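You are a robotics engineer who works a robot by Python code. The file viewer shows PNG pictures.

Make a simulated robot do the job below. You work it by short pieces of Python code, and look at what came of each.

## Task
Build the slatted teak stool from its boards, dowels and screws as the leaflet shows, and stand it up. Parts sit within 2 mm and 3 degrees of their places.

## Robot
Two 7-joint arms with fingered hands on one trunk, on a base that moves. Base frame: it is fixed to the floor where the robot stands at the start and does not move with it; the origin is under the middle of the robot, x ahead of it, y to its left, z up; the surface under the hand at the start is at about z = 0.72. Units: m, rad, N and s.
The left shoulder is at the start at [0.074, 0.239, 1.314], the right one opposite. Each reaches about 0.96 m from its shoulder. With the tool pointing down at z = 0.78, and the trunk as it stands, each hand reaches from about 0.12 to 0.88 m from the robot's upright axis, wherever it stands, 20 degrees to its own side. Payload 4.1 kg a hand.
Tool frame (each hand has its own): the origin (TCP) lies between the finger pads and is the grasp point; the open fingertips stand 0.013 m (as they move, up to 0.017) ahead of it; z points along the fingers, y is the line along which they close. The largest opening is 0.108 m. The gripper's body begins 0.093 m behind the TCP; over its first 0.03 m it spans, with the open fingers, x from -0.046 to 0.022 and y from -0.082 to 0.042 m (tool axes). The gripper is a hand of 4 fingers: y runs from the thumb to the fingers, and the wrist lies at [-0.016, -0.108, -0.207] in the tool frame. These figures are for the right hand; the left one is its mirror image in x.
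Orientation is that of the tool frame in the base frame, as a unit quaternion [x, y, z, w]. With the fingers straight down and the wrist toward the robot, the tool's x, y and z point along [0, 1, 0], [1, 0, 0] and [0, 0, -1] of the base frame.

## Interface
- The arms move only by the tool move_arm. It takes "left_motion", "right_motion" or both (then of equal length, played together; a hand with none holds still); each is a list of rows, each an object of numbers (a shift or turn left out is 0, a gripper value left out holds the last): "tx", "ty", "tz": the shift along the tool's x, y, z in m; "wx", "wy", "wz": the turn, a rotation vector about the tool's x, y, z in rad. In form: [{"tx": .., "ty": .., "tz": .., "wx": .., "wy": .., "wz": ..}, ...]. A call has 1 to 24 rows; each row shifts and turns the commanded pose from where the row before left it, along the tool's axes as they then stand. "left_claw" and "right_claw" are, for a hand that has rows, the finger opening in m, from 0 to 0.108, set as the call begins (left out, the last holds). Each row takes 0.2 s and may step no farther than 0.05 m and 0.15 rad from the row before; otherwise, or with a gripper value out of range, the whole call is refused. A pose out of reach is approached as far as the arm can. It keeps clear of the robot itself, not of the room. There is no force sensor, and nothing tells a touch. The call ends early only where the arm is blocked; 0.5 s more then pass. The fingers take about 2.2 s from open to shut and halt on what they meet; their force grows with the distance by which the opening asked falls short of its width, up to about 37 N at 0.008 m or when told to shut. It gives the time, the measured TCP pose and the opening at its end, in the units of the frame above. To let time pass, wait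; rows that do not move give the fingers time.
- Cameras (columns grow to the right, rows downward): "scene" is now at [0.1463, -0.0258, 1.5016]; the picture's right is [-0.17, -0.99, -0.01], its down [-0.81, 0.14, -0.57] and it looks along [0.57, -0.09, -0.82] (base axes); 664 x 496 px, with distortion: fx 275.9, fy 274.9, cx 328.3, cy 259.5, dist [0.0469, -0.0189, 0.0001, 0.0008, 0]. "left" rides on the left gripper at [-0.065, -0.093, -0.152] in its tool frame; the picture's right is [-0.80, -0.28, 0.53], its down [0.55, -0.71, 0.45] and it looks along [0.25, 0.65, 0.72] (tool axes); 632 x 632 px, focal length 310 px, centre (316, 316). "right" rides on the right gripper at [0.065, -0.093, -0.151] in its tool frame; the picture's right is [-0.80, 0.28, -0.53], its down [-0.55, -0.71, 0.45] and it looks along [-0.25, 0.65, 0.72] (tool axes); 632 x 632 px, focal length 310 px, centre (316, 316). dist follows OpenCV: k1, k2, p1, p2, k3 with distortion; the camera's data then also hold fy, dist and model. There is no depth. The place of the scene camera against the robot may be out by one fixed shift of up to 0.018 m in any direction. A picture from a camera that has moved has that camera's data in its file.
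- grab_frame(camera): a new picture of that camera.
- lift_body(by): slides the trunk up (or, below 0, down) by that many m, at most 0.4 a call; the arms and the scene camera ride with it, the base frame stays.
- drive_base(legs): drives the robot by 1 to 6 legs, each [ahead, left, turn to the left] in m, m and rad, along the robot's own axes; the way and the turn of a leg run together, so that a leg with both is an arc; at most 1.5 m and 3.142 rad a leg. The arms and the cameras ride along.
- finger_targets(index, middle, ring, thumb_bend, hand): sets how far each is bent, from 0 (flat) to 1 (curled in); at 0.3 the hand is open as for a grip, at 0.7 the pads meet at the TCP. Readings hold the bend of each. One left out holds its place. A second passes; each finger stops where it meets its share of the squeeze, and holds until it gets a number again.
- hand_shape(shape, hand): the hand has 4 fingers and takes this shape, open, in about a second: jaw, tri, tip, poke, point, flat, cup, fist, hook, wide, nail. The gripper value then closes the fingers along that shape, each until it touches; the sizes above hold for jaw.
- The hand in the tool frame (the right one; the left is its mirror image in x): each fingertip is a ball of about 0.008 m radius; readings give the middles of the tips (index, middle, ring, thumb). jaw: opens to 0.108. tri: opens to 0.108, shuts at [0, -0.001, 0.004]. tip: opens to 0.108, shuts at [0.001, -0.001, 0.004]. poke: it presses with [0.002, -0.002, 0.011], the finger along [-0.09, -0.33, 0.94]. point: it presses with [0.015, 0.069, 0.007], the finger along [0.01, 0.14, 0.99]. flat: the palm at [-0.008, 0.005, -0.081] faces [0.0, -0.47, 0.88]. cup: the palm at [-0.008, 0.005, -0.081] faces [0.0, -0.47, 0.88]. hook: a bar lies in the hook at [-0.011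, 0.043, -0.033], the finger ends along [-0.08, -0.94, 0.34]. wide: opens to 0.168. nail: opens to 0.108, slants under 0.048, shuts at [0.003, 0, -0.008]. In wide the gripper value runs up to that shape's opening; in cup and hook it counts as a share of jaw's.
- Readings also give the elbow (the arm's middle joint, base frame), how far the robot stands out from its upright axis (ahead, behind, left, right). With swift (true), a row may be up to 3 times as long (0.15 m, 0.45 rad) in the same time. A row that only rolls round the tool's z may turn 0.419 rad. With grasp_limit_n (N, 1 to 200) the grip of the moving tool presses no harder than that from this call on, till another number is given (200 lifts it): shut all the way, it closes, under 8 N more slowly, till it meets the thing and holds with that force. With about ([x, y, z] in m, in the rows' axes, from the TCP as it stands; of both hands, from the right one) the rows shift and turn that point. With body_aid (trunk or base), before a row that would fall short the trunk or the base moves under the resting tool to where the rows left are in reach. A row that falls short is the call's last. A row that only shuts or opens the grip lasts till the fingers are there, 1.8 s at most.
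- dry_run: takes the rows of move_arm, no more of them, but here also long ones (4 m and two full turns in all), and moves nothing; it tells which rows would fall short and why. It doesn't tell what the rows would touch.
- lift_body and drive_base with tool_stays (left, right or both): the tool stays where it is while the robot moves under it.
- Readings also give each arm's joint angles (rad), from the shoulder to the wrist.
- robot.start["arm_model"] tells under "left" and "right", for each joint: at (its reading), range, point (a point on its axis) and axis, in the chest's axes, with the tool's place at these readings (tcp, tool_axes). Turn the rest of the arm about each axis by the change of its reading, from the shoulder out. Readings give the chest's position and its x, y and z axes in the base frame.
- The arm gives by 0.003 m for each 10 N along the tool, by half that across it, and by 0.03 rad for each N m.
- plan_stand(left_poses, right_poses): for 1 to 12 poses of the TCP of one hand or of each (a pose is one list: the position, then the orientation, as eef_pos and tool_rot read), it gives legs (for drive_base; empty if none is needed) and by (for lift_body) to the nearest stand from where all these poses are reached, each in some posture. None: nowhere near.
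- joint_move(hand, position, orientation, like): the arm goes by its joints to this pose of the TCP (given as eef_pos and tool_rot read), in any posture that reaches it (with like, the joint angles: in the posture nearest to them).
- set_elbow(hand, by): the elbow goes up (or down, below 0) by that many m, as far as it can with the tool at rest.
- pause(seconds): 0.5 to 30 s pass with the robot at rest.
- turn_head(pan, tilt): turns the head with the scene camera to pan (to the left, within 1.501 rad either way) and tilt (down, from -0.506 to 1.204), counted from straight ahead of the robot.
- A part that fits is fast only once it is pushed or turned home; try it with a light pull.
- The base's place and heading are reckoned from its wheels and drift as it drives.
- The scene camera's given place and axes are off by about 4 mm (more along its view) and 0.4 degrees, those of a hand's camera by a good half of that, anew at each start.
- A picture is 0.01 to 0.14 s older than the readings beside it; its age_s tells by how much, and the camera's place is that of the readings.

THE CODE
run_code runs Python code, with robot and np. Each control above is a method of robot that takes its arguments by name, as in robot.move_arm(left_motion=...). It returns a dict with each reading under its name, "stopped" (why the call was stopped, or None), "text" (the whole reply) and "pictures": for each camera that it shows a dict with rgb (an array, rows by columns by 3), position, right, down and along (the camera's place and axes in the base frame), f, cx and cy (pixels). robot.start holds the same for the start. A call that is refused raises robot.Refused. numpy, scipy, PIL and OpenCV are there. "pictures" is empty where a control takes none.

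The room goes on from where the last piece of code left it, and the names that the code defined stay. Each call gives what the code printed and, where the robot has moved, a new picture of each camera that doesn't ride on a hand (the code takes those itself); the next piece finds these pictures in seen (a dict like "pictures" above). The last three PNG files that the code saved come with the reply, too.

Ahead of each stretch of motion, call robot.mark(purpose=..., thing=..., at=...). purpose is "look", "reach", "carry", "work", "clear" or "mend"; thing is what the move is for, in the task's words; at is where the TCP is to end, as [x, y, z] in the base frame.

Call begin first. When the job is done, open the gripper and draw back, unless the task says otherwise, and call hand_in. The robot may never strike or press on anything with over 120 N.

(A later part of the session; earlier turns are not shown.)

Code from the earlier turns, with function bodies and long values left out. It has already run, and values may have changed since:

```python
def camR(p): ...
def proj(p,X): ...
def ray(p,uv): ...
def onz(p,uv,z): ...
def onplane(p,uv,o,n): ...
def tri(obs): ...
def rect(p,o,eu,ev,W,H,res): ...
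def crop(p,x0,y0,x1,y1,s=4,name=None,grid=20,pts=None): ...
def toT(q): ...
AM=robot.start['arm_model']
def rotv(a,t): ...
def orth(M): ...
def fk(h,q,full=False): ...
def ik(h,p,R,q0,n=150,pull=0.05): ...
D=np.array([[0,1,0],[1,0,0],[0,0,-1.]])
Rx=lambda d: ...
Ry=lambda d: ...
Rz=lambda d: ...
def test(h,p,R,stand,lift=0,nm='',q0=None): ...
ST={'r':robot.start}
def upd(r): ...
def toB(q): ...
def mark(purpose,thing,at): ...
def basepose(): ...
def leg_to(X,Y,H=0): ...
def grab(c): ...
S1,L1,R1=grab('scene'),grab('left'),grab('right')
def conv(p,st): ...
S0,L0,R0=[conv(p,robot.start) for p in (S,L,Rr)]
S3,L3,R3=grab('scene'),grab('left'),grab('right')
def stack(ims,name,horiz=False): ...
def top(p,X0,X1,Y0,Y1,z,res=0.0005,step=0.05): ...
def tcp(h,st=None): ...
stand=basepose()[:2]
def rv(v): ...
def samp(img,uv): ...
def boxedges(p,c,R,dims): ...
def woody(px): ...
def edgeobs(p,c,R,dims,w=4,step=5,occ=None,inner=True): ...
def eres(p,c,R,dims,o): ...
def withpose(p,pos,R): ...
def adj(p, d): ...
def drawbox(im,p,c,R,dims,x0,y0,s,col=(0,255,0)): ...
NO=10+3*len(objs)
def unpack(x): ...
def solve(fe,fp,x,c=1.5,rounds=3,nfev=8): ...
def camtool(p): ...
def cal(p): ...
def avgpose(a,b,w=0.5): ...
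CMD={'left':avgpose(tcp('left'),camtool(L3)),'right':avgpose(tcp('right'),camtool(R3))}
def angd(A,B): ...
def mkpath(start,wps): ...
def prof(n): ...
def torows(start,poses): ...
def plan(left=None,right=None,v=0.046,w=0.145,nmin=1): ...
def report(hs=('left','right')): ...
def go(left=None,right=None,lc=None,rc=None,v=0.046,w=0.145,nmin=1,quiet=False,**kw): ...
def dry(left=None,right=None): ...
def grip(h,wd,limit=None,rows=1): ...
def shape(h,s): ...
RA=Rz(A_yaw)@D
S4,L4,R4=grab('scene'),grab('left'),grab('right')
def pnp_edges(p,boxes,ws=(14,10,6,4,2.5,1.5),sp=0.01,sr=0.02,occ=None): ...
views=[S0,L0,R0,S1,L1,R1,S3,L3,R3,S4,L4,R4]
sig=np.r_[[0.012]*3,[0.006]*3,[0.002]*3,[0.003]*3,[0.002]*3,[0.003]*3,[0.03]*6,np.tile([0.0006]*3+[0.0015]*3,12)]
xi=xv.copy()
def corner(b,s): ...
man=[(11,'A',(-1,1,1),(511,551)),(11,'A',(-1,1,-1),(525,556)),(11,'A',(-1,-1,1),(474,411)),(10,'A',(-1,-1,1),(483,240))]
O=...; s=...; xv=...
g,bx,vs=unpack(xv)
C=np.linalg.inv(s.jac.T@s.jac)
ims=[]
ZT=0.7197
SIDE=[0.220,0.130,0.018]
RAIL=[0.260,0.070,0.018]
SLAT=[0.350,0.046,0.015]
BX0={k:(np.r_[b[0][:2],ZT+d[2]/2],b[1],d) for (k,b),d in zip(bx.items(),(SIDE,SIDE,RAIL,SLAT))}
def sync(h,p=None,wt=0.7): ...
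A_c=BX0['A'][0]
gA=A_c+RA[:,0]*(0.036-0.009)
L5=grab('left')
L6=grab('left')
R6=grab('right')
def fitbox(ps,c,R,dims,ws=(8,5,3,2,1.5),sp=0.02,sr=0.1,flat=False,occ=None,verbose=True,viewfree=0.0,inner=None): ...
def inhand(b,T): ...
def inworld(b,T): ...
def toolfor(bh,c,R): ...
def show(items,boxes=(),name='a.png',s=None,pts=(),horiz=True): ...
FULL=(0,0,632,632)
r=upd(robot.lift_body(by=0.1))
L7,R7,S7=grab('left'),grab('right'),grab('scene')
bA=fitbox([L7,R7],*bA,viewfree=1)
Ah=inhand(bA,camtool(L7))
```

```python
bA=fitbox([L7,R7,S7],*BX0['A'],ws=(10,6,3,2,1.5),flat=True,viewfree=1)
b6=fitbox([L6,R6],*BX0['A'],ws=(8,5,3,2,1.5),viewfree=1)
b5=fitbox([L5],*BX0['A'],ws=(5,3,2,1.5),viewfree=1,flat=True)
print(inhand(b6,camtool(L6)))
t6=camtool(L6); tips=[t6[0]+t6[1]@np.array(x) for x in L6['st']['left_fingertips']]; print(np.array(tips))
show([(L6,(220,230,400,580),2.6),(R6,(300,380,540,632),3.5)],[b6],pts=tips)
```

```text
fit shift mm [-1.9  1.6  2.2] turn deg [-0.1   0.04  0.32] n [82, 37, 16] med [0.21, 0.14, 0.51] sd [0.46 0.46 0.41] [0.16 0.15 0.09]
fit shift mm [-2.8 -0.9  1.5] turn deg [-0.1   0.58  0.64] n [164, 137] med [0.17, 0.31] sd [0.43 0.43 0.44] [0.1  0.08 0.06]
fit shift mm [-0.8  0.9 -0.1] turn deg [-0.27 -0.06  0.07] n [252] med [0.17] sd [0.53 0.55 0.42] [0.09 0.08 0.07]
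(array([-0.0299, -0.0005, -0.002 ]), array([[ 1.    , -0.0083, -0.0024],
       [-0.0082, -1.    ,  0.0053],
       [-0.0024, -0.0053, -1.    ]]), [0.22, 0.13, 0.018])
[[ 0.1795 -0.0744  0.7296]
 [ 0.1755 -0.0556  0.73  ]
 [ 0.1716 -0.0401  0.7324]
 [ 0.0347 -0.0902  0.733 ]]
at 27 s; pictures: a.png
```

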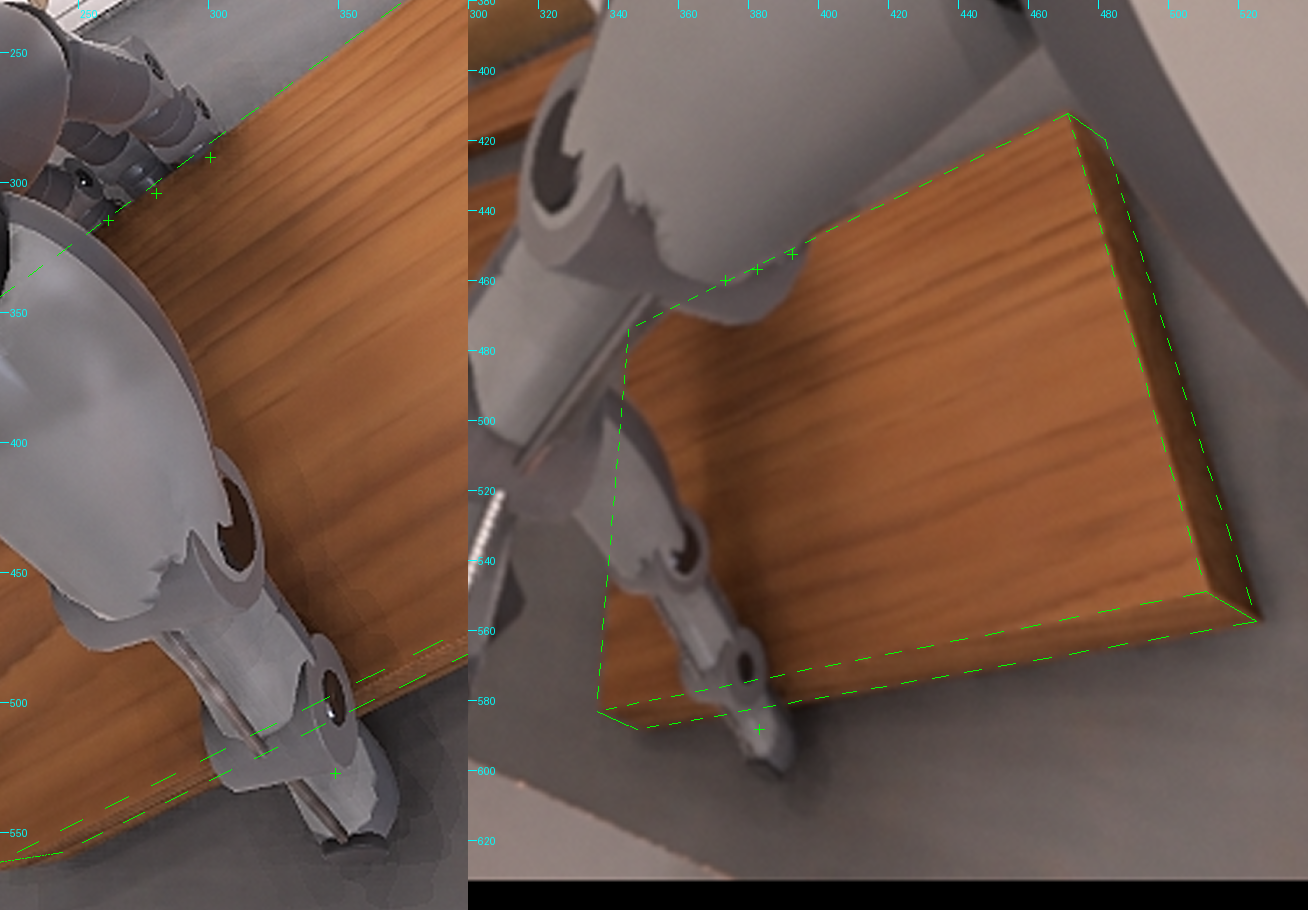

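```python
l6,r6=cal(L6),cal(R6)
for nm,a,b in (('j1',(311,432),(363,535)),('j2',(348,500),(379,570)),('nail',(356,555),(385,599))):
    X,e=tri([(l6,a),(r6,b)]); print(nm,t6[1].T@(X-t6[0]),e)
for p in (L4,L5,L6,L7): print(p['st']['left_grip_width'],p['st']['left_bend'],p['st']['left_fingertips'])
def tipsw(p,h): 
    T=camtool(p) if p['cam']==h else tcp(h,p['st']); return [T[0]+T[1]@np.array(x) for x in p['st'][h+'_fingertips']]
ims=[]
for p,bb,s in ((L3,(280,400,400,540),4),(L5,(280,450,400,590),4),(L7,(260,280,380,420),4)):
    ims.append(crop(p,*bb,s,pts=[proj(cal(p),x) for x in tipsw(p,'left')]+[]))
stack(ims,'a.png',True)
stack([crop(R7,330,440,430,560,7,pts=[proj(cal(R7),x) for x in tipsw(L7,'left')]),crop(R4,270,480,370,600,7,pts=[proj(cal(R4),x) for x in tipsw(L4,'left')])],'b.png',True)
```

```text
j1 [-0.0102 -0.0472 -0.0504] [array([-1.5, -4.7]), array([0.2, 2. ])]
j2 [-0.0035 -0.0674 -0.0226] [array([-0.2, -4.1]), array([-0.3,  1.7])]
nail [ 0.0106 -0.0835 -0.0016] [array([ 0.3, -3.6]), array([-0.5,  1.4])]
0.148 [0.2, 0.2, 0.18, 0.0] [[-0.0081, 0.0811, -0.0097], [0.01, 0.0822, -0.0082], [0.0278, 0.0811, -0.0134], [0.0108, -0.0834, -0.0086]]
0.148 [0.2, 0.2, 0.18, 0.0] [[-0.0081, 0.0811, -0.0097], [0.01, 0.0822, -0.0082], [0.0278, 0.0811, -0.0134], [0.0108, -0.0834, -0.0086]]
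0.1385 [0.27, 0.26, 0.25, 0.05] [[-0.0084, 0.0697, -0.0018], [0.0108, 0.0701, -0.0022], [0.0267, 0.0698, -0.0047], [0.0091, -0.0749, -0.0045]]
0.0389 [0.47, 0.5, 0.45, 0.65] [[-0.0083, 0.0378, 0.0045], [0.0096, 0.0343, 0.0041], [0.0275, 0.0407, -0.0001], [0.0002, -0.0161, 0.0024]]
at 27 s; pictures: a.png, b.png
```

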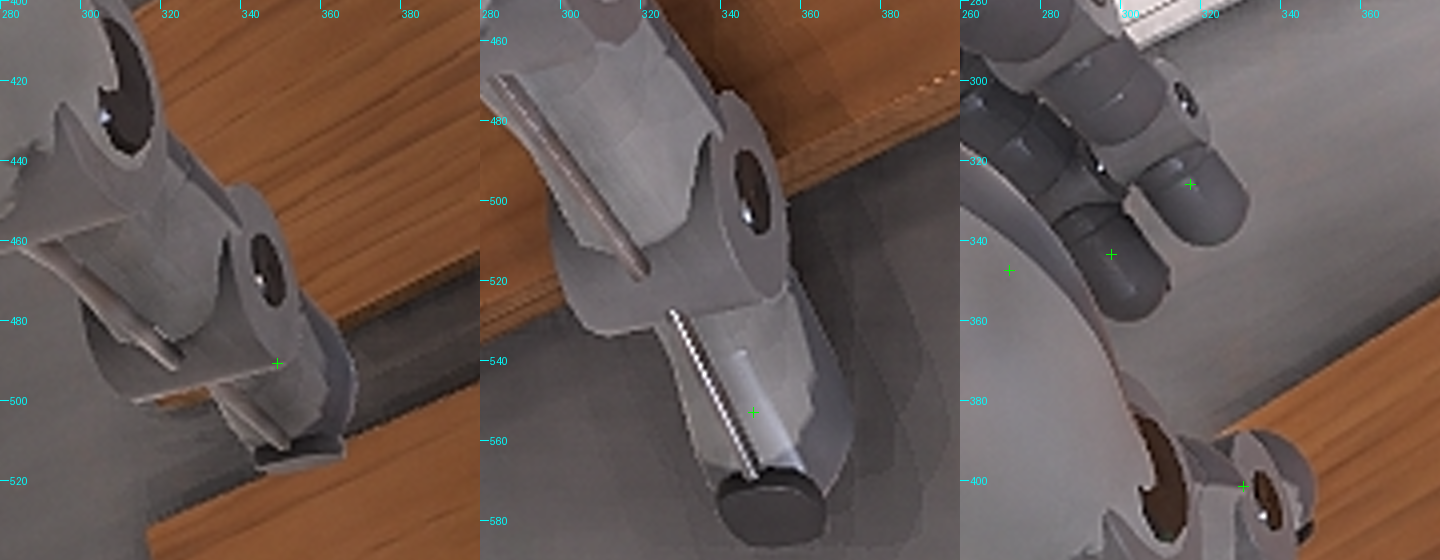

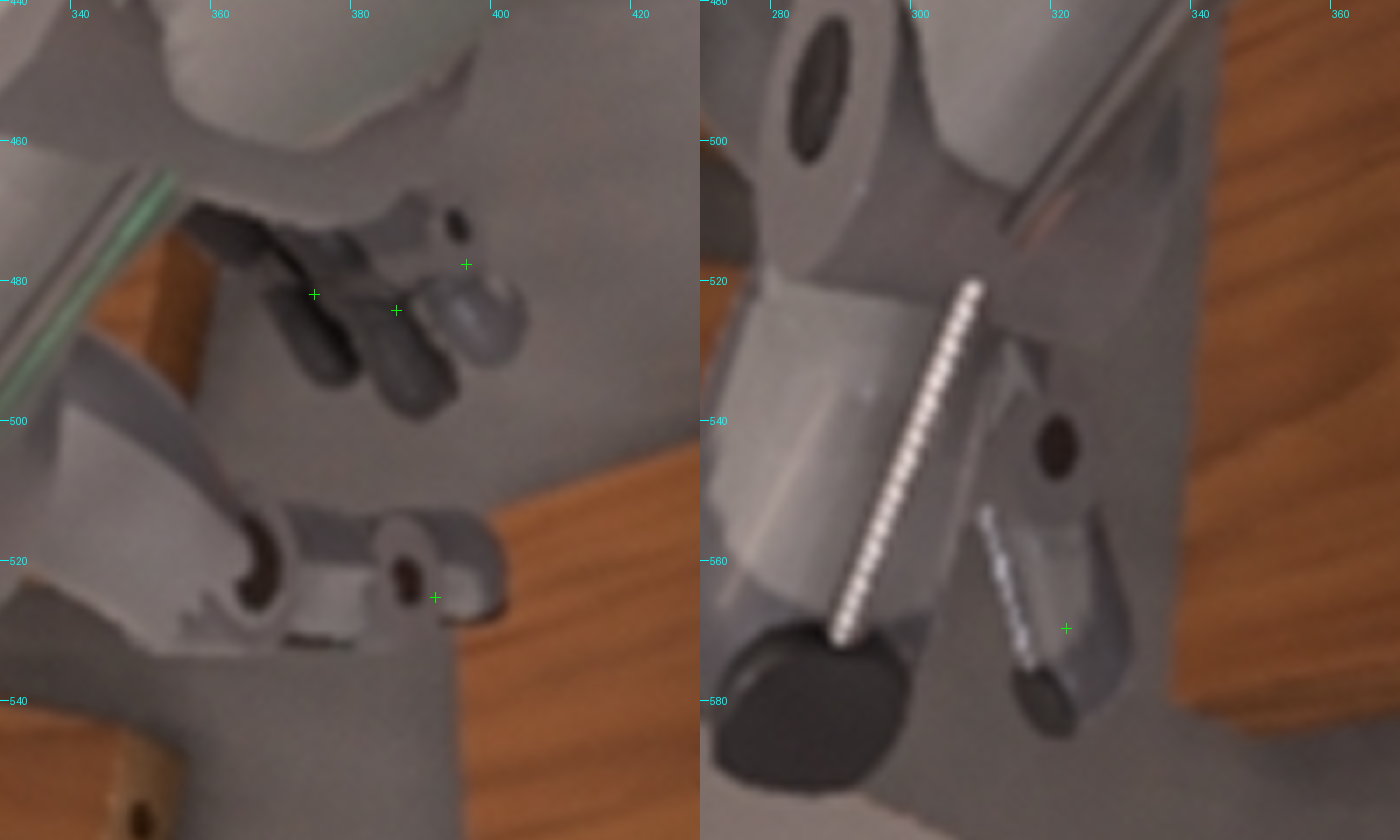

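```python
print([p['st']['t'] for p in (L5,L6,L7)],[p['age_s'] for p in (L5,L6,R6,L7,R7)])
r=robot.dry_run(left_motion=[{'tx':0.0}]); print(r['text'])
UP=Ry(90).T@D     # tool z forward, fingers on top
print(UP)
SUP=Rx(180)@UP   # thumb on top
def multi(h,p,R,stand,lift,nm):
    best=None
    c=np.array([stand[0]+0.0124,stand[1]-0.0099,1.3182+lift]);rg=np.array(AM[h]['range']);rs=np.random.RandomState(0)
    for q0 in [AM[h]['at']]+[rs.uniform(rg[:,0]*0.6,rg[:,1]*0.6) for _ in range(4)]:
        q,ep,er,pts=ik(h,np.array(p)-c,R,q0,n=90); mg=np.minimum(q-rg[:,0],rg[:,1]-q)
        sc=mg.min()-20*ep-3*er
        if best is None or sc>best[0]: best=(sc,q,ep,er,mg,pts)
    sc,q,ep,er,mg,pts=best
    print(nm,h,np.round(q,2),'err %.3f %.2f'%(ep,er),'margin %.2f j%d'%(mg.min(),mg.argmin()+1),'elbow',np.round(pts[3]+c,2))
for lift in (0.1,-0.1):
    for yaw in (0,30):
        multi('right',(-0.02,-0.15,0.73),Rz(yaw)@UP,stand,lift,'UP lift %.1f yaw %d'%(lift,yaw))
        multi('right',(-0.02,-0.15,0.73),Rz(yaw)@SUP,stand,lift,'SUP lift %.1f yaw %d'%(lift,yaw))
for yaw in (45,90):
    multi('right',(0.10,-0.10,1.02),Rz(yaw)@UP,stand,0.1,'B UP yaw %d'%yaw); multi('right',(0.10,-0.10,1.02),Rz(yaw)@SUP,stand,0.1,'B SUP yaw %d'%yaw)
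```

```text
[23.1, 24.2, 25.9] [0.121, 0.125, 0.122, 0.118, 0.127]
every row is in reach
left fingertips at the last pose, as now bent (base frame): [[0.73, 0.009, 0.823], [0.741, 0.024, 0.824], [0.758, 0.031, 0.828], [0.721, 0.029, 0.825]]
[[ 0.  0.  1.]
 [ 1.  0.  0.]
 [ 0.  1. -0.]]
UP lift 0.1 yaw 0 right [ 0.03  0.01 -1.76  0.38  1.56  1.99 -0.43] err 0.020 0.22 margin 0.02 j6 elbow [-0.25 -0.2   1.03]
SUP lift 0.1 yaw 0 right [-0.03  0.48 -1.51  1.23 -1.13 -1.07 -0.88] err 0.000 0.00 margin 0.88 j2 elbow [-0.27 -0.37  1.06]
UP lift 0.1 yaw 30 right [ 0.11  0.14 -2.14  0.38  1.56  1.99 -0.23] err 0.022 0.22 margin 0.02 j6 elbow [-0.23 -0.25  1.03]
SUP lift 0.1 yaw 30 right [-0.22  0.63 -0.99  1.64  2.06  0.34  1.51] err 0.000 0.00 margin 0.80 j5 elbow [-0.33 -0.43  1.1 ]
UP lift -0.1 yaw 0 right [-0.59 -0.02 -0.43  1.35  0.04  1.41 -0.27] err 0.000 0.00 margin 0.38 j2 elbow [-0.45 -0.19  0.88]
SUP lift -0.1 yaw 0 right [-0.44  0.57 -1.07  2.   -1.08 -0.99 -1.65] err 0.000 0.00 margin 0.52 j4 elbow [-0.42 -0.4   0.91]
UP lift -0.1 yaw 30 right [-0.43  0.36 -0.68  1.36  0.11  1.41 -0.06] err 0.000 0.00 margin 0.60 j6 elbow [-0.41 -0.33  0.88]
SUP lift -0.1 yaw 30 right [-0.79  0.22 -0.15  2.01 -2.11  0.55 -1.13] err 0.000 0.00 margin 0.36 j1 elbow [-0.52 -0.28  0.93]
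B UP yaw 45 right [-0.13  0.55 -0.84  1.62  0.29  1.09  0.01] err 0.000 0.00 margin 0.89 j4 elbow [-0.29 -0.4   1.08]
B SUP yaw 45 right [-0.36  0.28 -0.1   2.13 -2.28  1.04 -0.77] err 0.000 0.00 margin 0.38 j4 elbow [-0.37 -0.32  1.06]
B UP yaw 90 right [ 0.25  0.58 -0.98  1.16 -0.02  1.57  0.7 ] err 0.000 0.00 margin 0.43 j6 elbow [-0.15 -0.41  1.1 ]
B SUP yaw 90 right [ 0.04  0.67 -0.34  1.74 -1.6   1.25 -1.35] err 0.000 0.00 margin 0.76 j6 elbow [-0.21 -0.45  1.11]
at 27 s; pictures: scene
```

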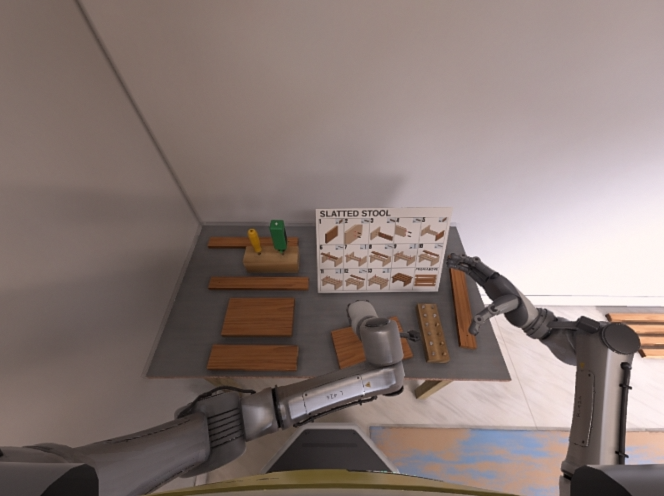

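```python
A_c=np.array([0.1175,-0.1095,0]); RA=Rz(13.2)@D
sync('left',L7)
gA=A_c+RA[:,0]*(-0.009)+RA[:,1]*0.001
mark('mend','first side board',np.r_[gA[:2],0.728])
go(left=[(np.r_[gA[:2],0.78],RA)],lc=0.15,nmin=9)
print(ST['r']['left_fingertips'])
L8=grab('left'); bA=fitbox([L8],np.r_[A_c[:2],ZT+0.009],rv([0,0,np.radians(103.2)]),SIDE,ws=(5,3,2,1.5),viewfree=1,flat=True); print(bA[0])
if ST['r']['left_grip_width']>0.145:
    sync('left',L8)
    go(left=[(np.r_[gA[:2],0.7282],RA)],v=0.025)
    grip('left',0.0); report(['left'])
    r=upd(robot.pause(seconds=0.8)); print(r['t'],r['left_grip_width'],r['left_bend'],r['left_fingertips']); report(['left'])
    L9,R9=grab('left'),grab('right')
    b9=fitbox([L9],*bA,ws=(6,4,2,1.5)); print(inhand(b9,camtool(L9)))
    show([(L9,(220,230,420,580),2.4),(R9,(330,420,560,632),3.5)],[b9],pts=tipsw(L9,'left'))
```

```text
rows 9 t 29.6
left tcp [ 0.1209 -0.1174  0.7794] off(mm) [ 0.4  0.6 -0.6] rot(mrad) [ 0.  0. -1.] grip 0.1442 q [ 0.48 -0.06 -1.47  1.17 -0.18 -1.4   1.85]
[[-0.0089, 0.078, -0.0068], [0.0109, 0.0783, -0.0071], [0.0271, 0.0784, -0.0105], [0.01, -0.0784, -0.0059]]
fit shift mm [-0.7 -1.4  0.8] turn deg [0.07 0.07 0.47] n [81] med [0.06] sd [0.57 0.57 0.45] [0.16 0.13 0.08]
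[ 0.1168 -0.1109  0.7295]
at 30 s; pictures: scene
```

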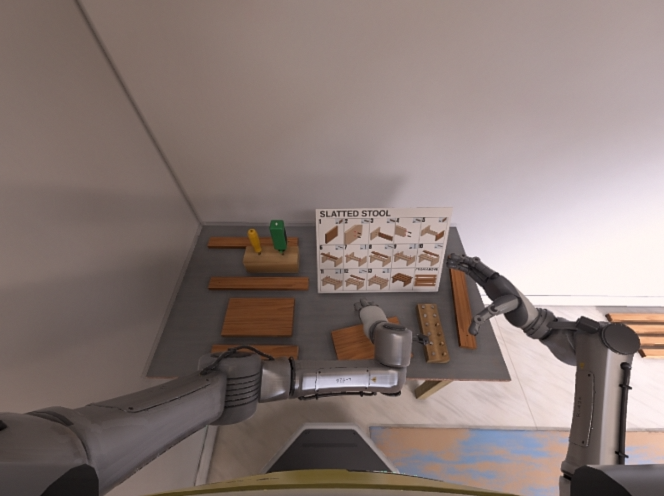

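```python
RA=Rz(13.5)@D; gA=bA[0]+RA[:,0]*(-0.009)+RA[:,1]*0.001
sync('left',L8)
go(left=[(np.r_[gA[:2],0.7282],RA)],v=0.025); print(ST['r']['left_fingertips'])
r=grip('left',0.0); print(r['t']); report(['left'])
r=upd(robot.pause(seconds=0.8)); print(r['t'],r['left_grip_width'],r['left_bend'],r['left_fingertips']); report(['left'])
L9,R9=grab('left'),grab('right')
b9=fitbox([L9],*bA,ws=(6,4,2,1.5)); print(inhand(b9,camtool(L9)))
show([(L9,(220,230,420,580),2.4),(R9,(330,420,560,632),3.5)],[b9],pts=tipsw(L9,'left'))
```

```text
rows 3 t 30.8
left tcp [ 0.1186 -0.1189  0.731 ] off(mm) [-1.3  0.5  2.8] rot(mrad) [-1. 20. -7.] grip 0.1516 q [ 0.57 -0.1  -1.67  0.98 -0.01 -1.27  2.03]
[[-0.0092, 0.0825, -0.0112], [0.0098, 0.083, -0.0102], [0.0265, 0.0825, -0.0135], [0.01, -0.0851, -0.0126]]
left grip 0.099 bend [0.4, 0.41, 0.41, 0.34] tips [[-0.0089, 0.0476, 0.0054], [0.0105, 0.0474, 0.0049], [0.0269, 0.0471, 0.0007], [0.0085, -0.0678, -0.0008]]
33.5
left tcp [ 0.1219 -0.1226  0.7406] off(mm) [ 2.1 -3.2 12.4] rot(mrad) [-17.  70.  -4.] grip 0.099 q [ 0.59 -0.09 -1.63  1.03  0.04 -1.28  1.98]
34.3 0.0872 [0.43, 0.43, 0.43, 0.35] [[-0.0078, 0.0446, 0.0053], [0.0094, 0.0445, 0.0037], [0.0268, 0.0446, 0.0], [0.0072, -0.0622, 0.0009]]
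left tcp [ 0.1225 -0.1209  0.7411] off(mm) [ 2.7 -1.5 12.9] rot(mrad) [-20.  80. -10.] grip 0.0872 q [ 0.59 -0.08 -1.62  1.04  0.05 -1.28  1.96]
fit shift mm [-2.3  2.7 11. ] turn deg [-4.88 -2.92 -0.44] n [81] med [0.03] sd [0.29 0.15 0.62] [0.4  0.13 0.06]
(array([ 0.014 , -0.0045,  0.0026]), array([[ 0.9955, -0.0056,  0.0949],
       [ 0.0051, -0.9937, -0.1117],
       [ 0.0949,  0.1117, -0.9892]]), [0.22, 0.13, 0.018])
at 34 s; pictures: scene, a.png
```

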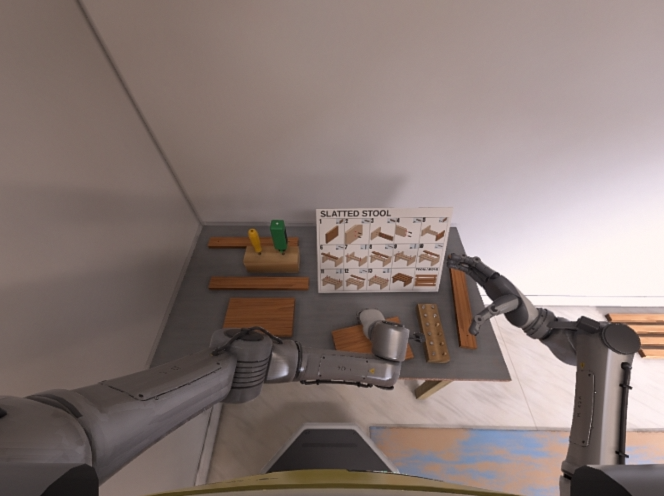

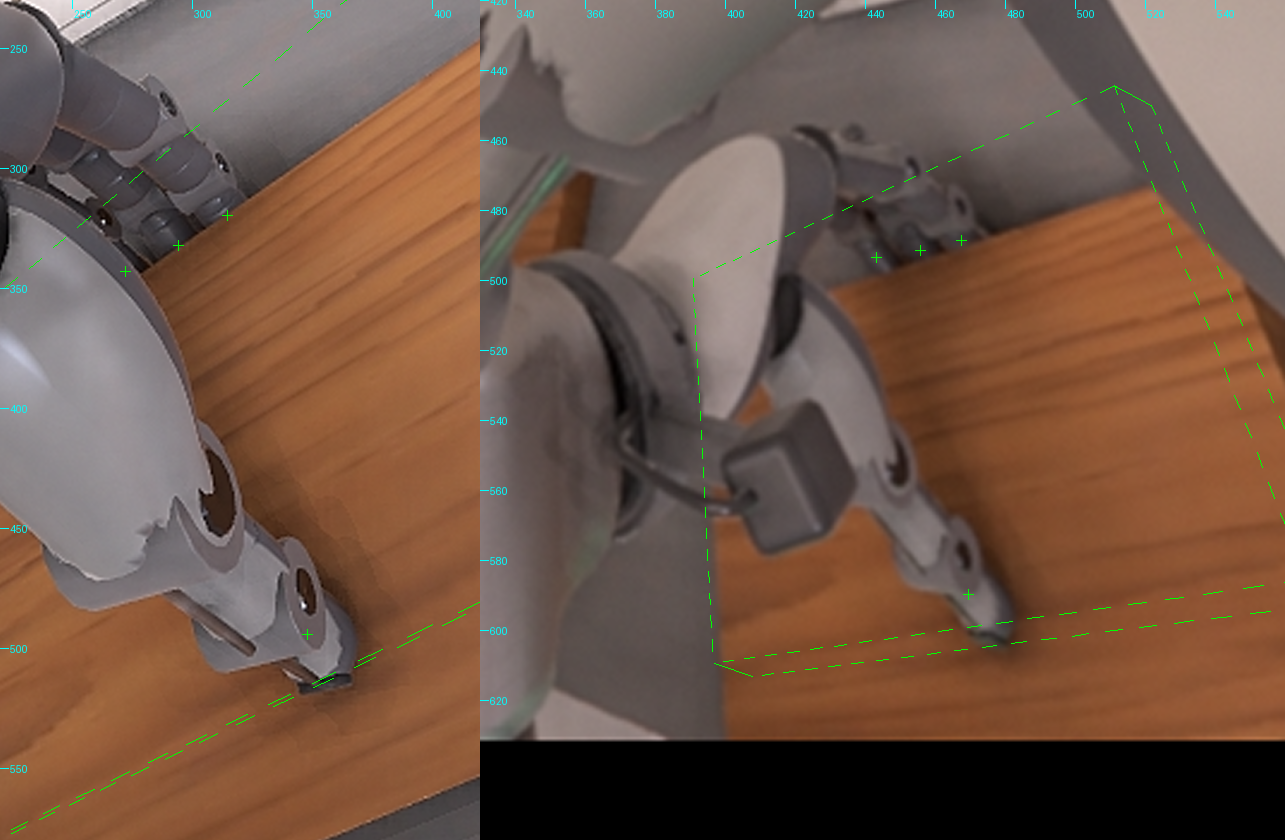

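```python
mark('mend','first side board',CMD['left'][0]+[0,0,0.014])
go(left=[(CMD['left'][0]+[0,0,0.016],CMD['left'][1])],lc=0.10,nmin=2)
print(ST['r']['left_fingertips'])
L10,R10,S10=grab('left'),grab('right'),grab('scene')
show([(L10,FULL,1.1),(S10,(300,280,460,400),5)],[])
show([(L7,(200,200,632,632),1.5),(L8,(200,200,632,632),1.5)],[bA],name='b.png')
```

```text
rows 2 t 35.2
left tcp [ 0.1202 -0.1206  0.7487] off(mm) [ 0.4 -1.2  4.5] rot(mrad) [-5. 19.  2.] grip 0.1015 q [ 0.63 -0.07 -1.72  1.08  0.06 -1.33  2.07]
[[-0.0089, 0.0585, 0.0032], [0.0085, 0.0586, 0.0033], [0.0278, 0.059, 0.0003], [0.007, -0.0594, 0.0018]]
at 35 s; pictures: scene, a.png, b.png
```

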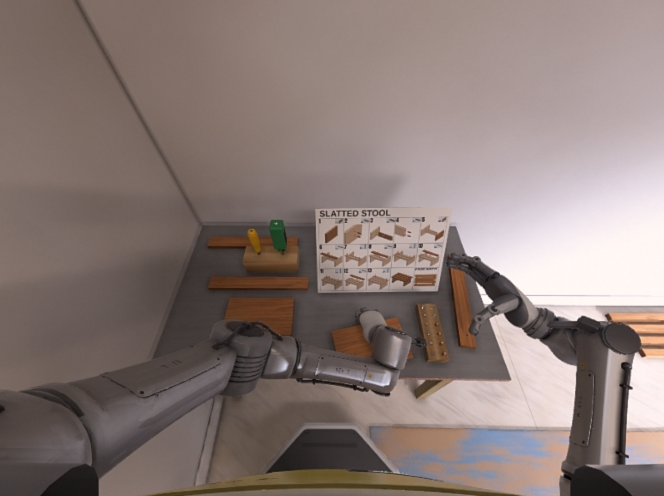

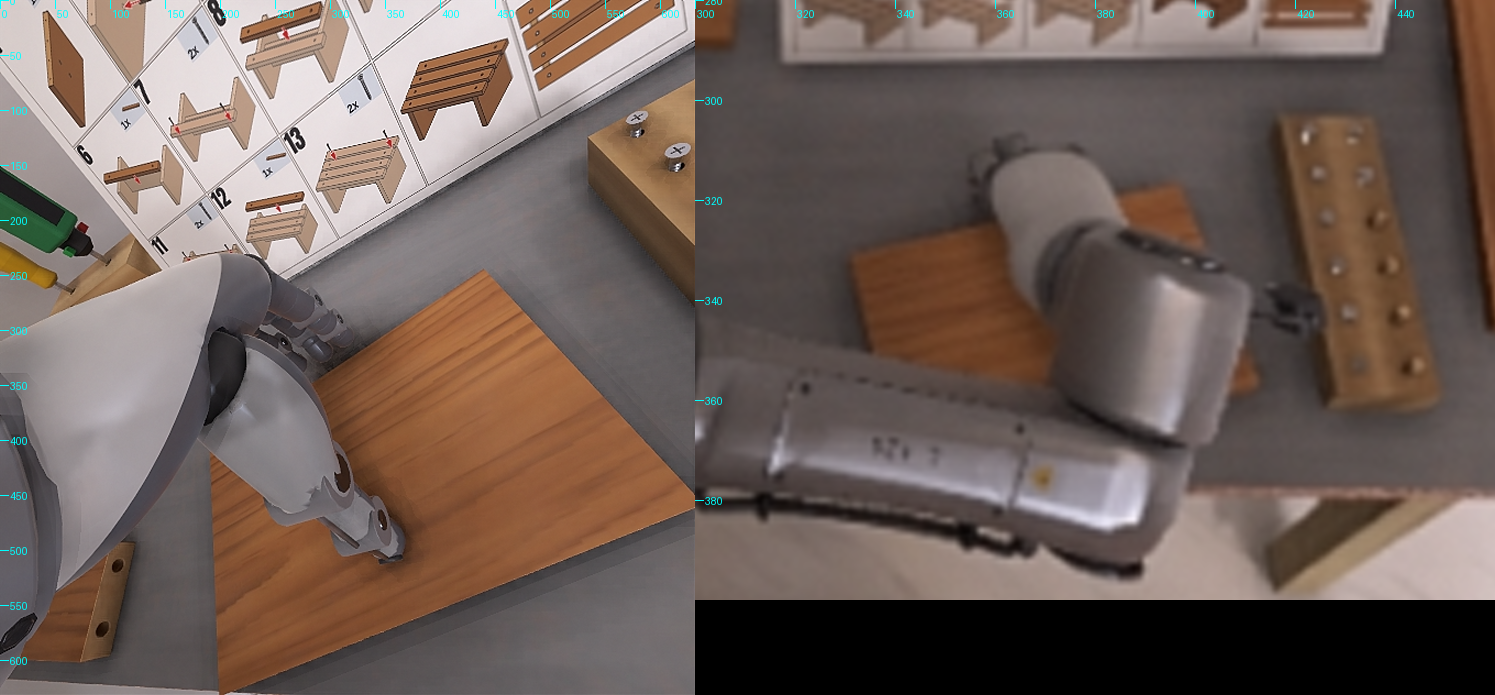

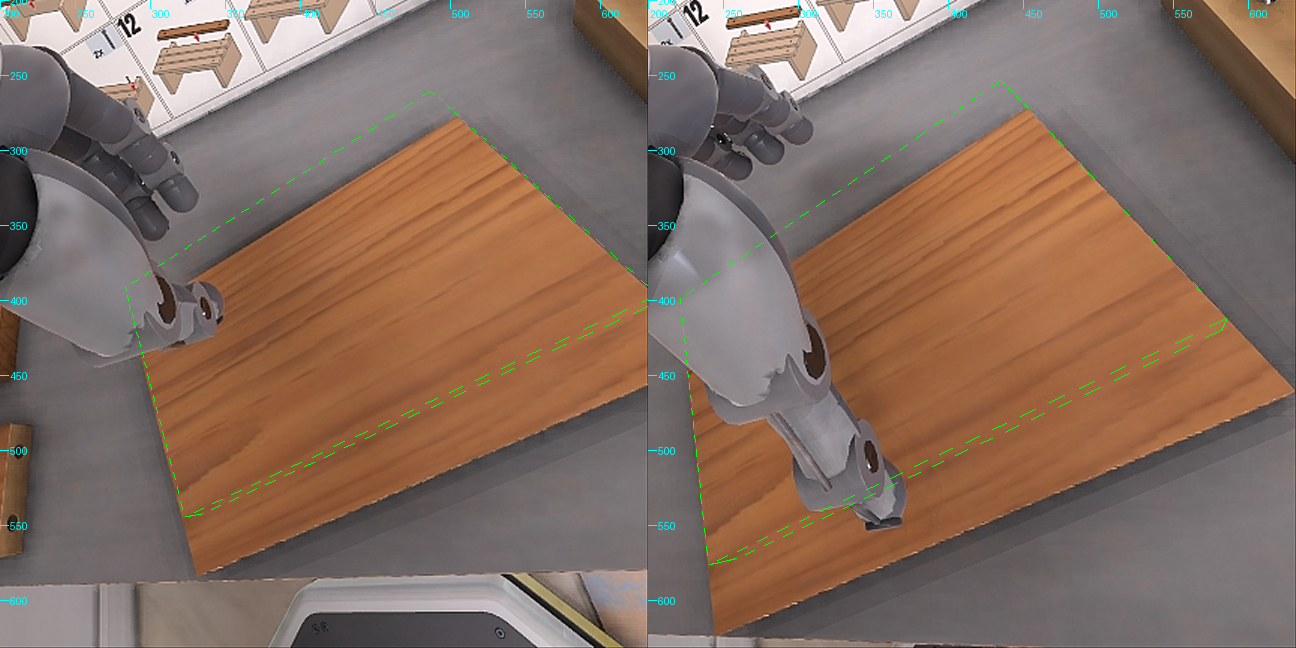

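```python
def twocorner(p,uv1,s1,uv2,s2,dims,ztop):
    q=cal(p);a=onz(q,uv1,ztop);b=onz(q,uv2,ztop);la=np.array(s1)*np.array(dims[:2])/2;lb=np.array(s2)*np.array(dims[:2])/2
    th=np.arctan2(*(b-a)[1::-1])-np.arctan2(*(lb-la)[::-1]);R=rv([0,0,th]);c=(a+b)/2-R@np.r_[(la+lb)/2,0]
    print('corner distance',np.linalg.norm(b-a),np.linalg.norm(lb-la))
    return np.r_[c[:2],ztop-dims[2]/2],R,dims
def yawof(b): return np.degrees(np.arctan2(b[1][1,0],b[1][0,0]))
g=twocorner(L10,(441,245),(-1,-1),(200,631),(1,1),SIDE,ZT+0.018)
bA=fitbox([L10],*g,ws=(5,3,2,1.5),flat=True,viewfree=1); print(bA[0],yawof(bA))
g=twocorner(L8,(453,272),(-1,-1),(244,622),(1,1),SIDE,ZT+0.018)
b8=fitbox([L7,L8,R7],*g,ws=(5,3,2,1.5),flat=True,viewfree=1); print(b8[0],yawof(b8))
print('table edge',onz(cal(L10),(100,624),ZT),onz(cal(L8),(400,629),ZT),onz(cal(L7),(400,584),ZT),onz(cal(L7),(620,580),ZT))
print(np.array(tipsw(L10,'left')))
show([(L10,(150,200,632,632),1.5),(R10,(280,380,632,632),2)],[bA])
```

```text
corner distance 0.2564744607020401 0.25553864678361277
fit shift mm [-0.8  0.   1.2] turn deg [-0.02 -0.35  0.16] n [218] med [0.06] sd [0.54 0.54 0.42] [0.09 0.09 0.07]
[ 0.0934 -0.1161  0.7299] 103.04881614220065
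corner distance 0.25691428827176305 0.25553864678361277
fit shift mm [-0.5 -0.7  1.6] turn deg [ 0.06 -0.04  0.29] n [167, 203, 95] med [0.08, 0.09, 0.12] sd [0.36 0.35 0.31] [0.07 0.08 0.05]
[ 0.0951 -0.116   0.7303] 103.66099921858206
table edge [0.0025 0.1024 0.7197] [ 0.0012 -0.1138  0.7197] [ 0.0017 -0.065   0.7197] [-0.0001 -0.1845  0.7197]
[[ 0.1783 -0.1149  0.7437]
 [ 0.1743 -0.0979  0.7436]
 [ 0.1702 -0.0791  0.7467]
 [ 0.06   -0.127   0.7473]]
at 35 s; pictures: a.png
```

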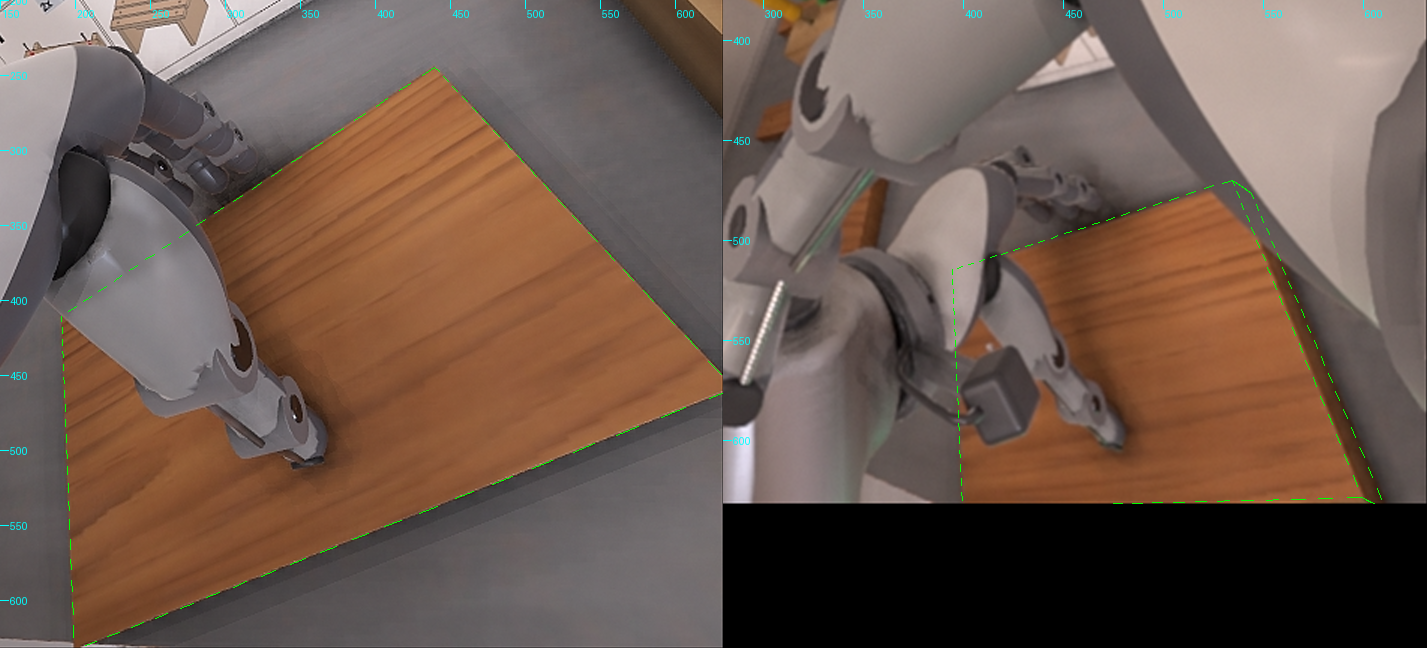

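```python
ZT=0.721
RA=Rz(13.1)@Ry(-1.0)@D; gA=bA[0]+RA[:,0]*(-0.009)+RA[:,1]*0.002
print(RA[:,1])
mark('mend','first side board',np.r_[gA[:2],0.727])
go(left=[(CMD['left'][0]+[-0.003,0,0.014],CMD['left'][1]),(np.r_[gA[:2],0.752],RA)],lc=0.152,nmin=6)
print(ST['r']['left_fingertips'])
L11=grab('left'); b=fitbox([L11],*bA,ws=(4,2,1.5),flat=True,viewfree=1)
show([(L11,(150,200,632,632),1.5)],[b],pts=[np.r_[x[:2],ZT+0.018] for x in tipsw(L11,'left')])
print([b[1].T@(x-b[0]) for x in tipsw(L11,'left')])
```

```text
[0.9738 0.2266 0.0175]
rows 6 t 36.8
left tcp [ 0.0936 -0.1249  0.7511] off(mm) [-3.7 -0.4 -0.9] rot(mrad) [-1. -4. -4.] grip 0.1509 q [ 0.59 -0.07 -1.74  1.12 -0.01 -1.4   2.1 ]
[[-0.0094, 0.0835, -0.012], [0.0083, 0.0828, -0.0106], [0.0279, 0.0835, -0.0151], [0.01, -0.0844, -0.0122]]
fit shift mm [-0.9 -0.5  0. ] turn deg [-0.18  0.22 -0.1 ] n [255] med [0.16] sd [0.55 0.55 0.42] [0.1  0.08 0.07]
[array([-0.0165, -0.0848,  0.0351]), array([ 0.0012, -0.0841,  0.0337]), array([ 0.0208, -0.0848,  0.0383]), array([0.003 , 0.0831, 0.0322])]
at 37 s; pictures: scene, a.png
```

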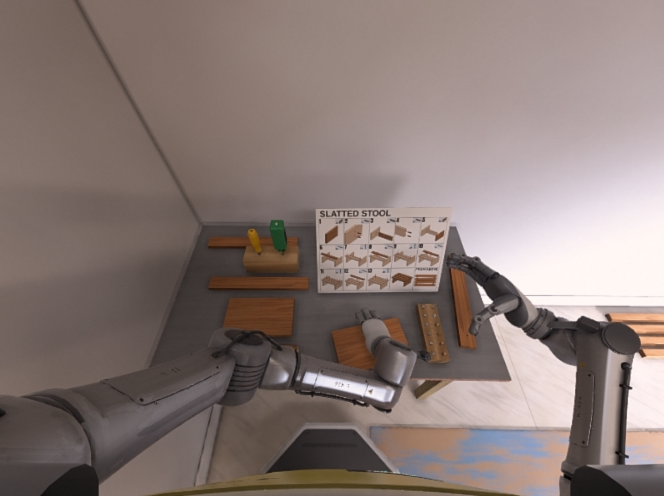

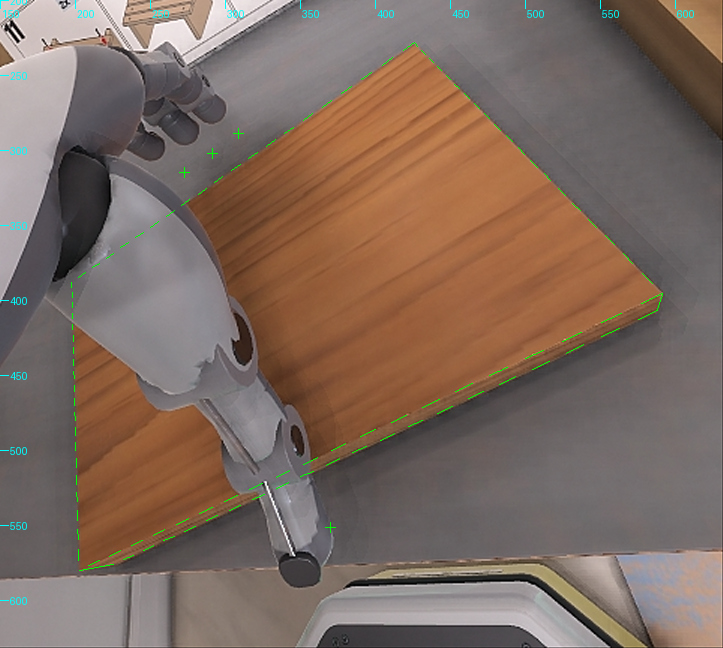

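```python
go(left=[(CMD['left'][0]+[0,0,-0.0243],CMD['left'][1])],v=0.015)
L12=grab('left'); b=fitbox([L12],*b,ws=(4,2,1.5),flat=True,viewfree=1)
print([b[1].T@(x-b[0]) for x in tipsw(L12,'left')])
r=grip('left',0.112); print(r['t']); report(['left'])
r=upd(robot.pause(seconds=0.8)); print(r['t'],r['left_grip_width'],r['left_bend'],r['left_fingertips']); report(['left'])
L13,R13=grab('left'),grab('right')
b9=fitbox([L13],*b,ws=(6,4,2,1.5)); print(inhand(b9,camtool(L13))); print([b9[1].T@(x-b9[0]) for x in tipsw(L13,'left')])
show([(L13,(180,230,420,600),2.2),(R13,(330,420,600,632),3.3)],[b9],pts=tipsw(L13,'left'))
```

```text
rows 2 t 37.6
left tcp [ 0.0971 -0.1244  0.7287] off(mm) [-0.3  0.   1. ] rot(mrad) [ 1. -2. -2.] grip 0.1509 q [ 0.59 -0.1  -1.78  1.01  0.   -1.32  2.13]
fit shift mm [-1.   0.6 -0.8] turn deg [-0.08  0.22 -0.01] n [281] med [0.16] sd [0.54 0.54 0.42] [0.09 0.08 0.07]
[array([-0.0172, -0.0852,  0.0125]), array([ 0.0005, -0.0845,  0.0112]), array([ 0.0201, -0.0851,  0.0158]), array([0.0021, 0.0827, 0.0091])]
left grip 0.1346 bend [0.28, 0.27, 0.26, 0.0] tips [[-0.0092, 0.0688, -0.0014], [0.0097, 0.0687, -0.0008], [0.0268, 0.0687, -0.0041], [0.0088, -0.0731, -0.0026]]
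39.1
left tcp [ 0.0956 -0.1234  0.7293] off(mm) [-1.8  1.   1.6] rot(mrad) [-4.  7.  0.] grip 0.1346 q [ 0.59 -0.1  -1.78  1.02  0.01 -1.32  2.13]
39.9 0.1337 [0.28, 0.27, 0.26, 0.0] [[-0.0092, 0.0688, -0.0014], [0.0095, 0.0688, -0.0008], [0.0268, 0.0687, -0.0041], [0.0088, -0.0731, -0.0026]]
left tcp [ 0.0957 -0.1234  0.7291] off(mm) [-1.7  1.   1.4] rot(mrad) [-3.  1.  0.] grip 0.1337 q [ 0.59 -0.1  -1.78  1.02  0.   -1.32  2.13]
fit shift mm [ 1.  -1.2  1.6] turn deg [ 0.02  0.01 -0.02] n [275] med [0.14] sd [0.04 0.05 0.07] [0.08 0.06 0.02]
(array([ 0.007 , -0.0021, -0.0009]), array([[ 1.    ,  0.0019,  0.0064],
       [ 0.0018, -0.9998,  0.0213],
       [ 0.0065, -0.0213, -0.9998]]), [0.22, 0.13, 0.018])
[array([-0.0161, -0.0709,  0.0019]), array([ 0.0026, -0.0708,  0.0014]), array([ 0.0199, -0.0706,  0.0048]), array([0.0017, 0.0711, 0.0002])]
at 40 s; pictures: scene, a.png
```

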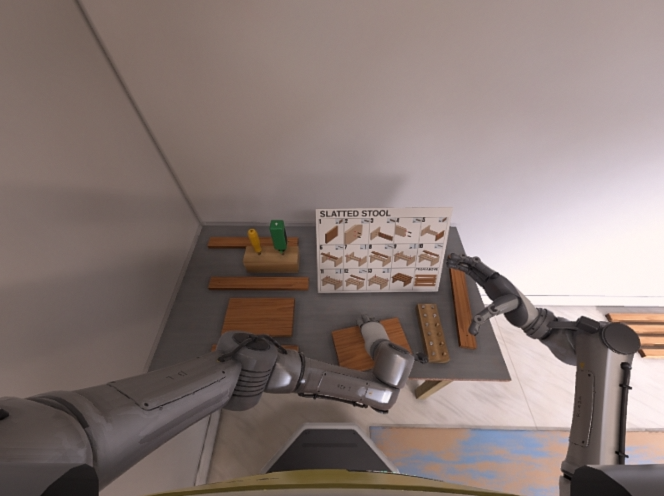

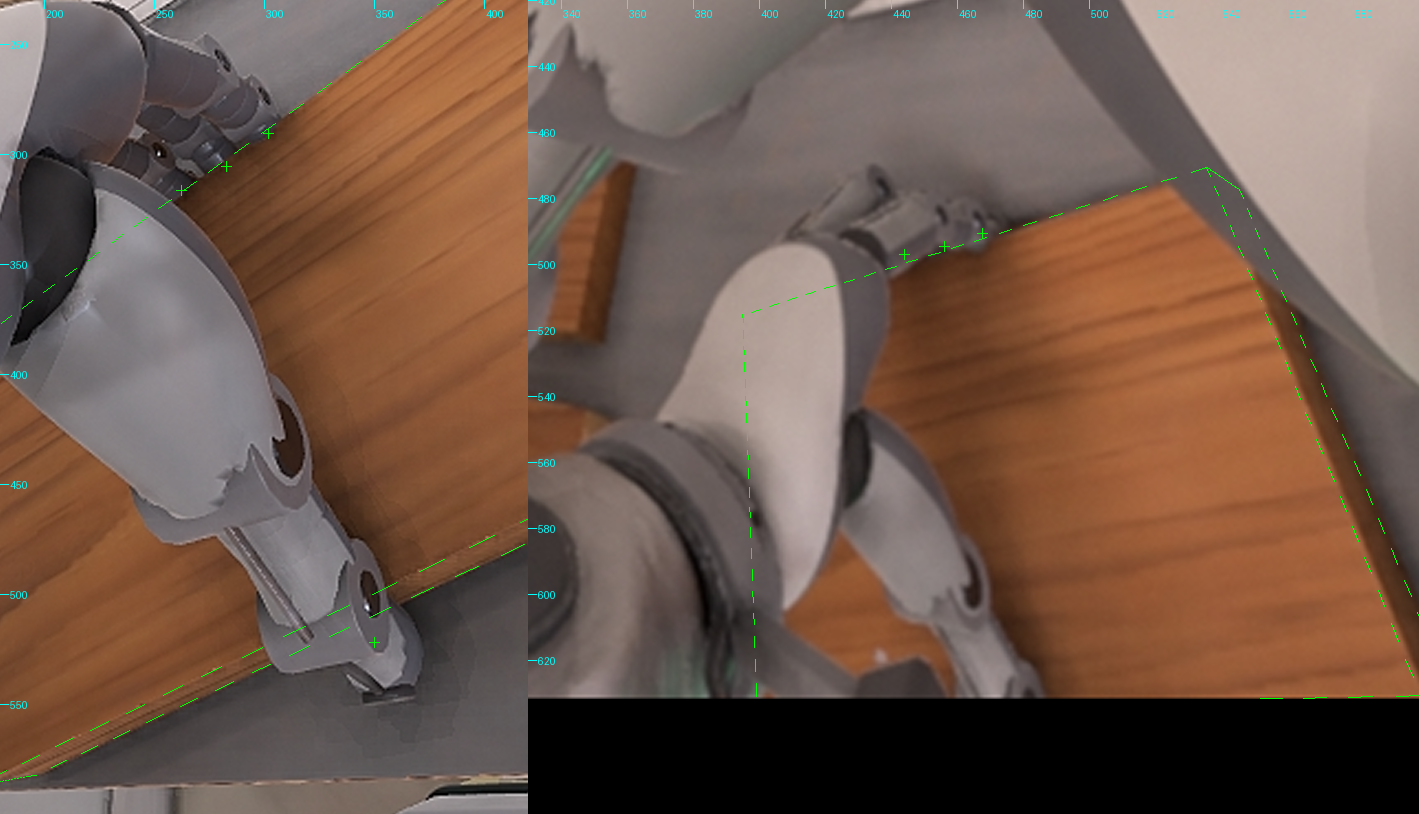

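```python
Ah=inhand(b9,camtool(L13))
mark('carry','first side board',CMD['left'][0]+[0,0,0.015])
go(left=[(CMD['left'][0]+[0,0,0.016],CMD['left'][1])],v=0.005); print(ST['r']['left_fingertips'])
L14=grab('left')
b=fitbox([L14],*inworld(Ah,camtool(L14)),ws=(6,4,2,1.5)); print(inhand(b,camtool(L14))); print([b[1].T@(x-b[0]) for x in tipsw(L14,'left')], b[0])
show([(L14,(150,150,632,632),1.5)],[b],pts=tipsw(L14,'left'))
```

```text
rows 5 t 41.4
left tcp [ 0.0973 -0.1243  0.7441] off(mm) [-0.1  0.1  0.4] rot(mrad) [-3. -1. -2.] grip 0.1333 q [ 0.6  -0.08 -1.76  1.09 -0.   -1.37  2.11]
[[-0.0099, 0.0669, -0.0002], [0.009, 0.0667, -0.0001], [0.0269, 0.0682, -0.004], [0.0089, -0.0751, -0.0038]]
fit shift mm [-1.7 -0.5 -0.8] turn deg [ 0.61  0.5  -0.4 ] n [254] med [0.14] sd [0.04 0.05 0.07] [0.09 0.08 0.02]
(array([ 0.0069, -0.0039, -0.0002]), array([[ 0.9999,  0.0088, -0.0059],
       [ 0.009 , -0.9996,  0.0275],
       [-0.0057, -0.0275, -0.9996]]), [0.22, 0.13, 0.018])
[array([-0.0161, -0.0709,  0.0021]), array([ 0.0028, -0.0705,  0.0018]), array([ 0.0207, -0.0717,  0.0057]), array([0.0014, 0.0713, 0.0017])] [ 0.0929 -0.1174  0.7439]
at 41 s; pictures: scene, a.png
```

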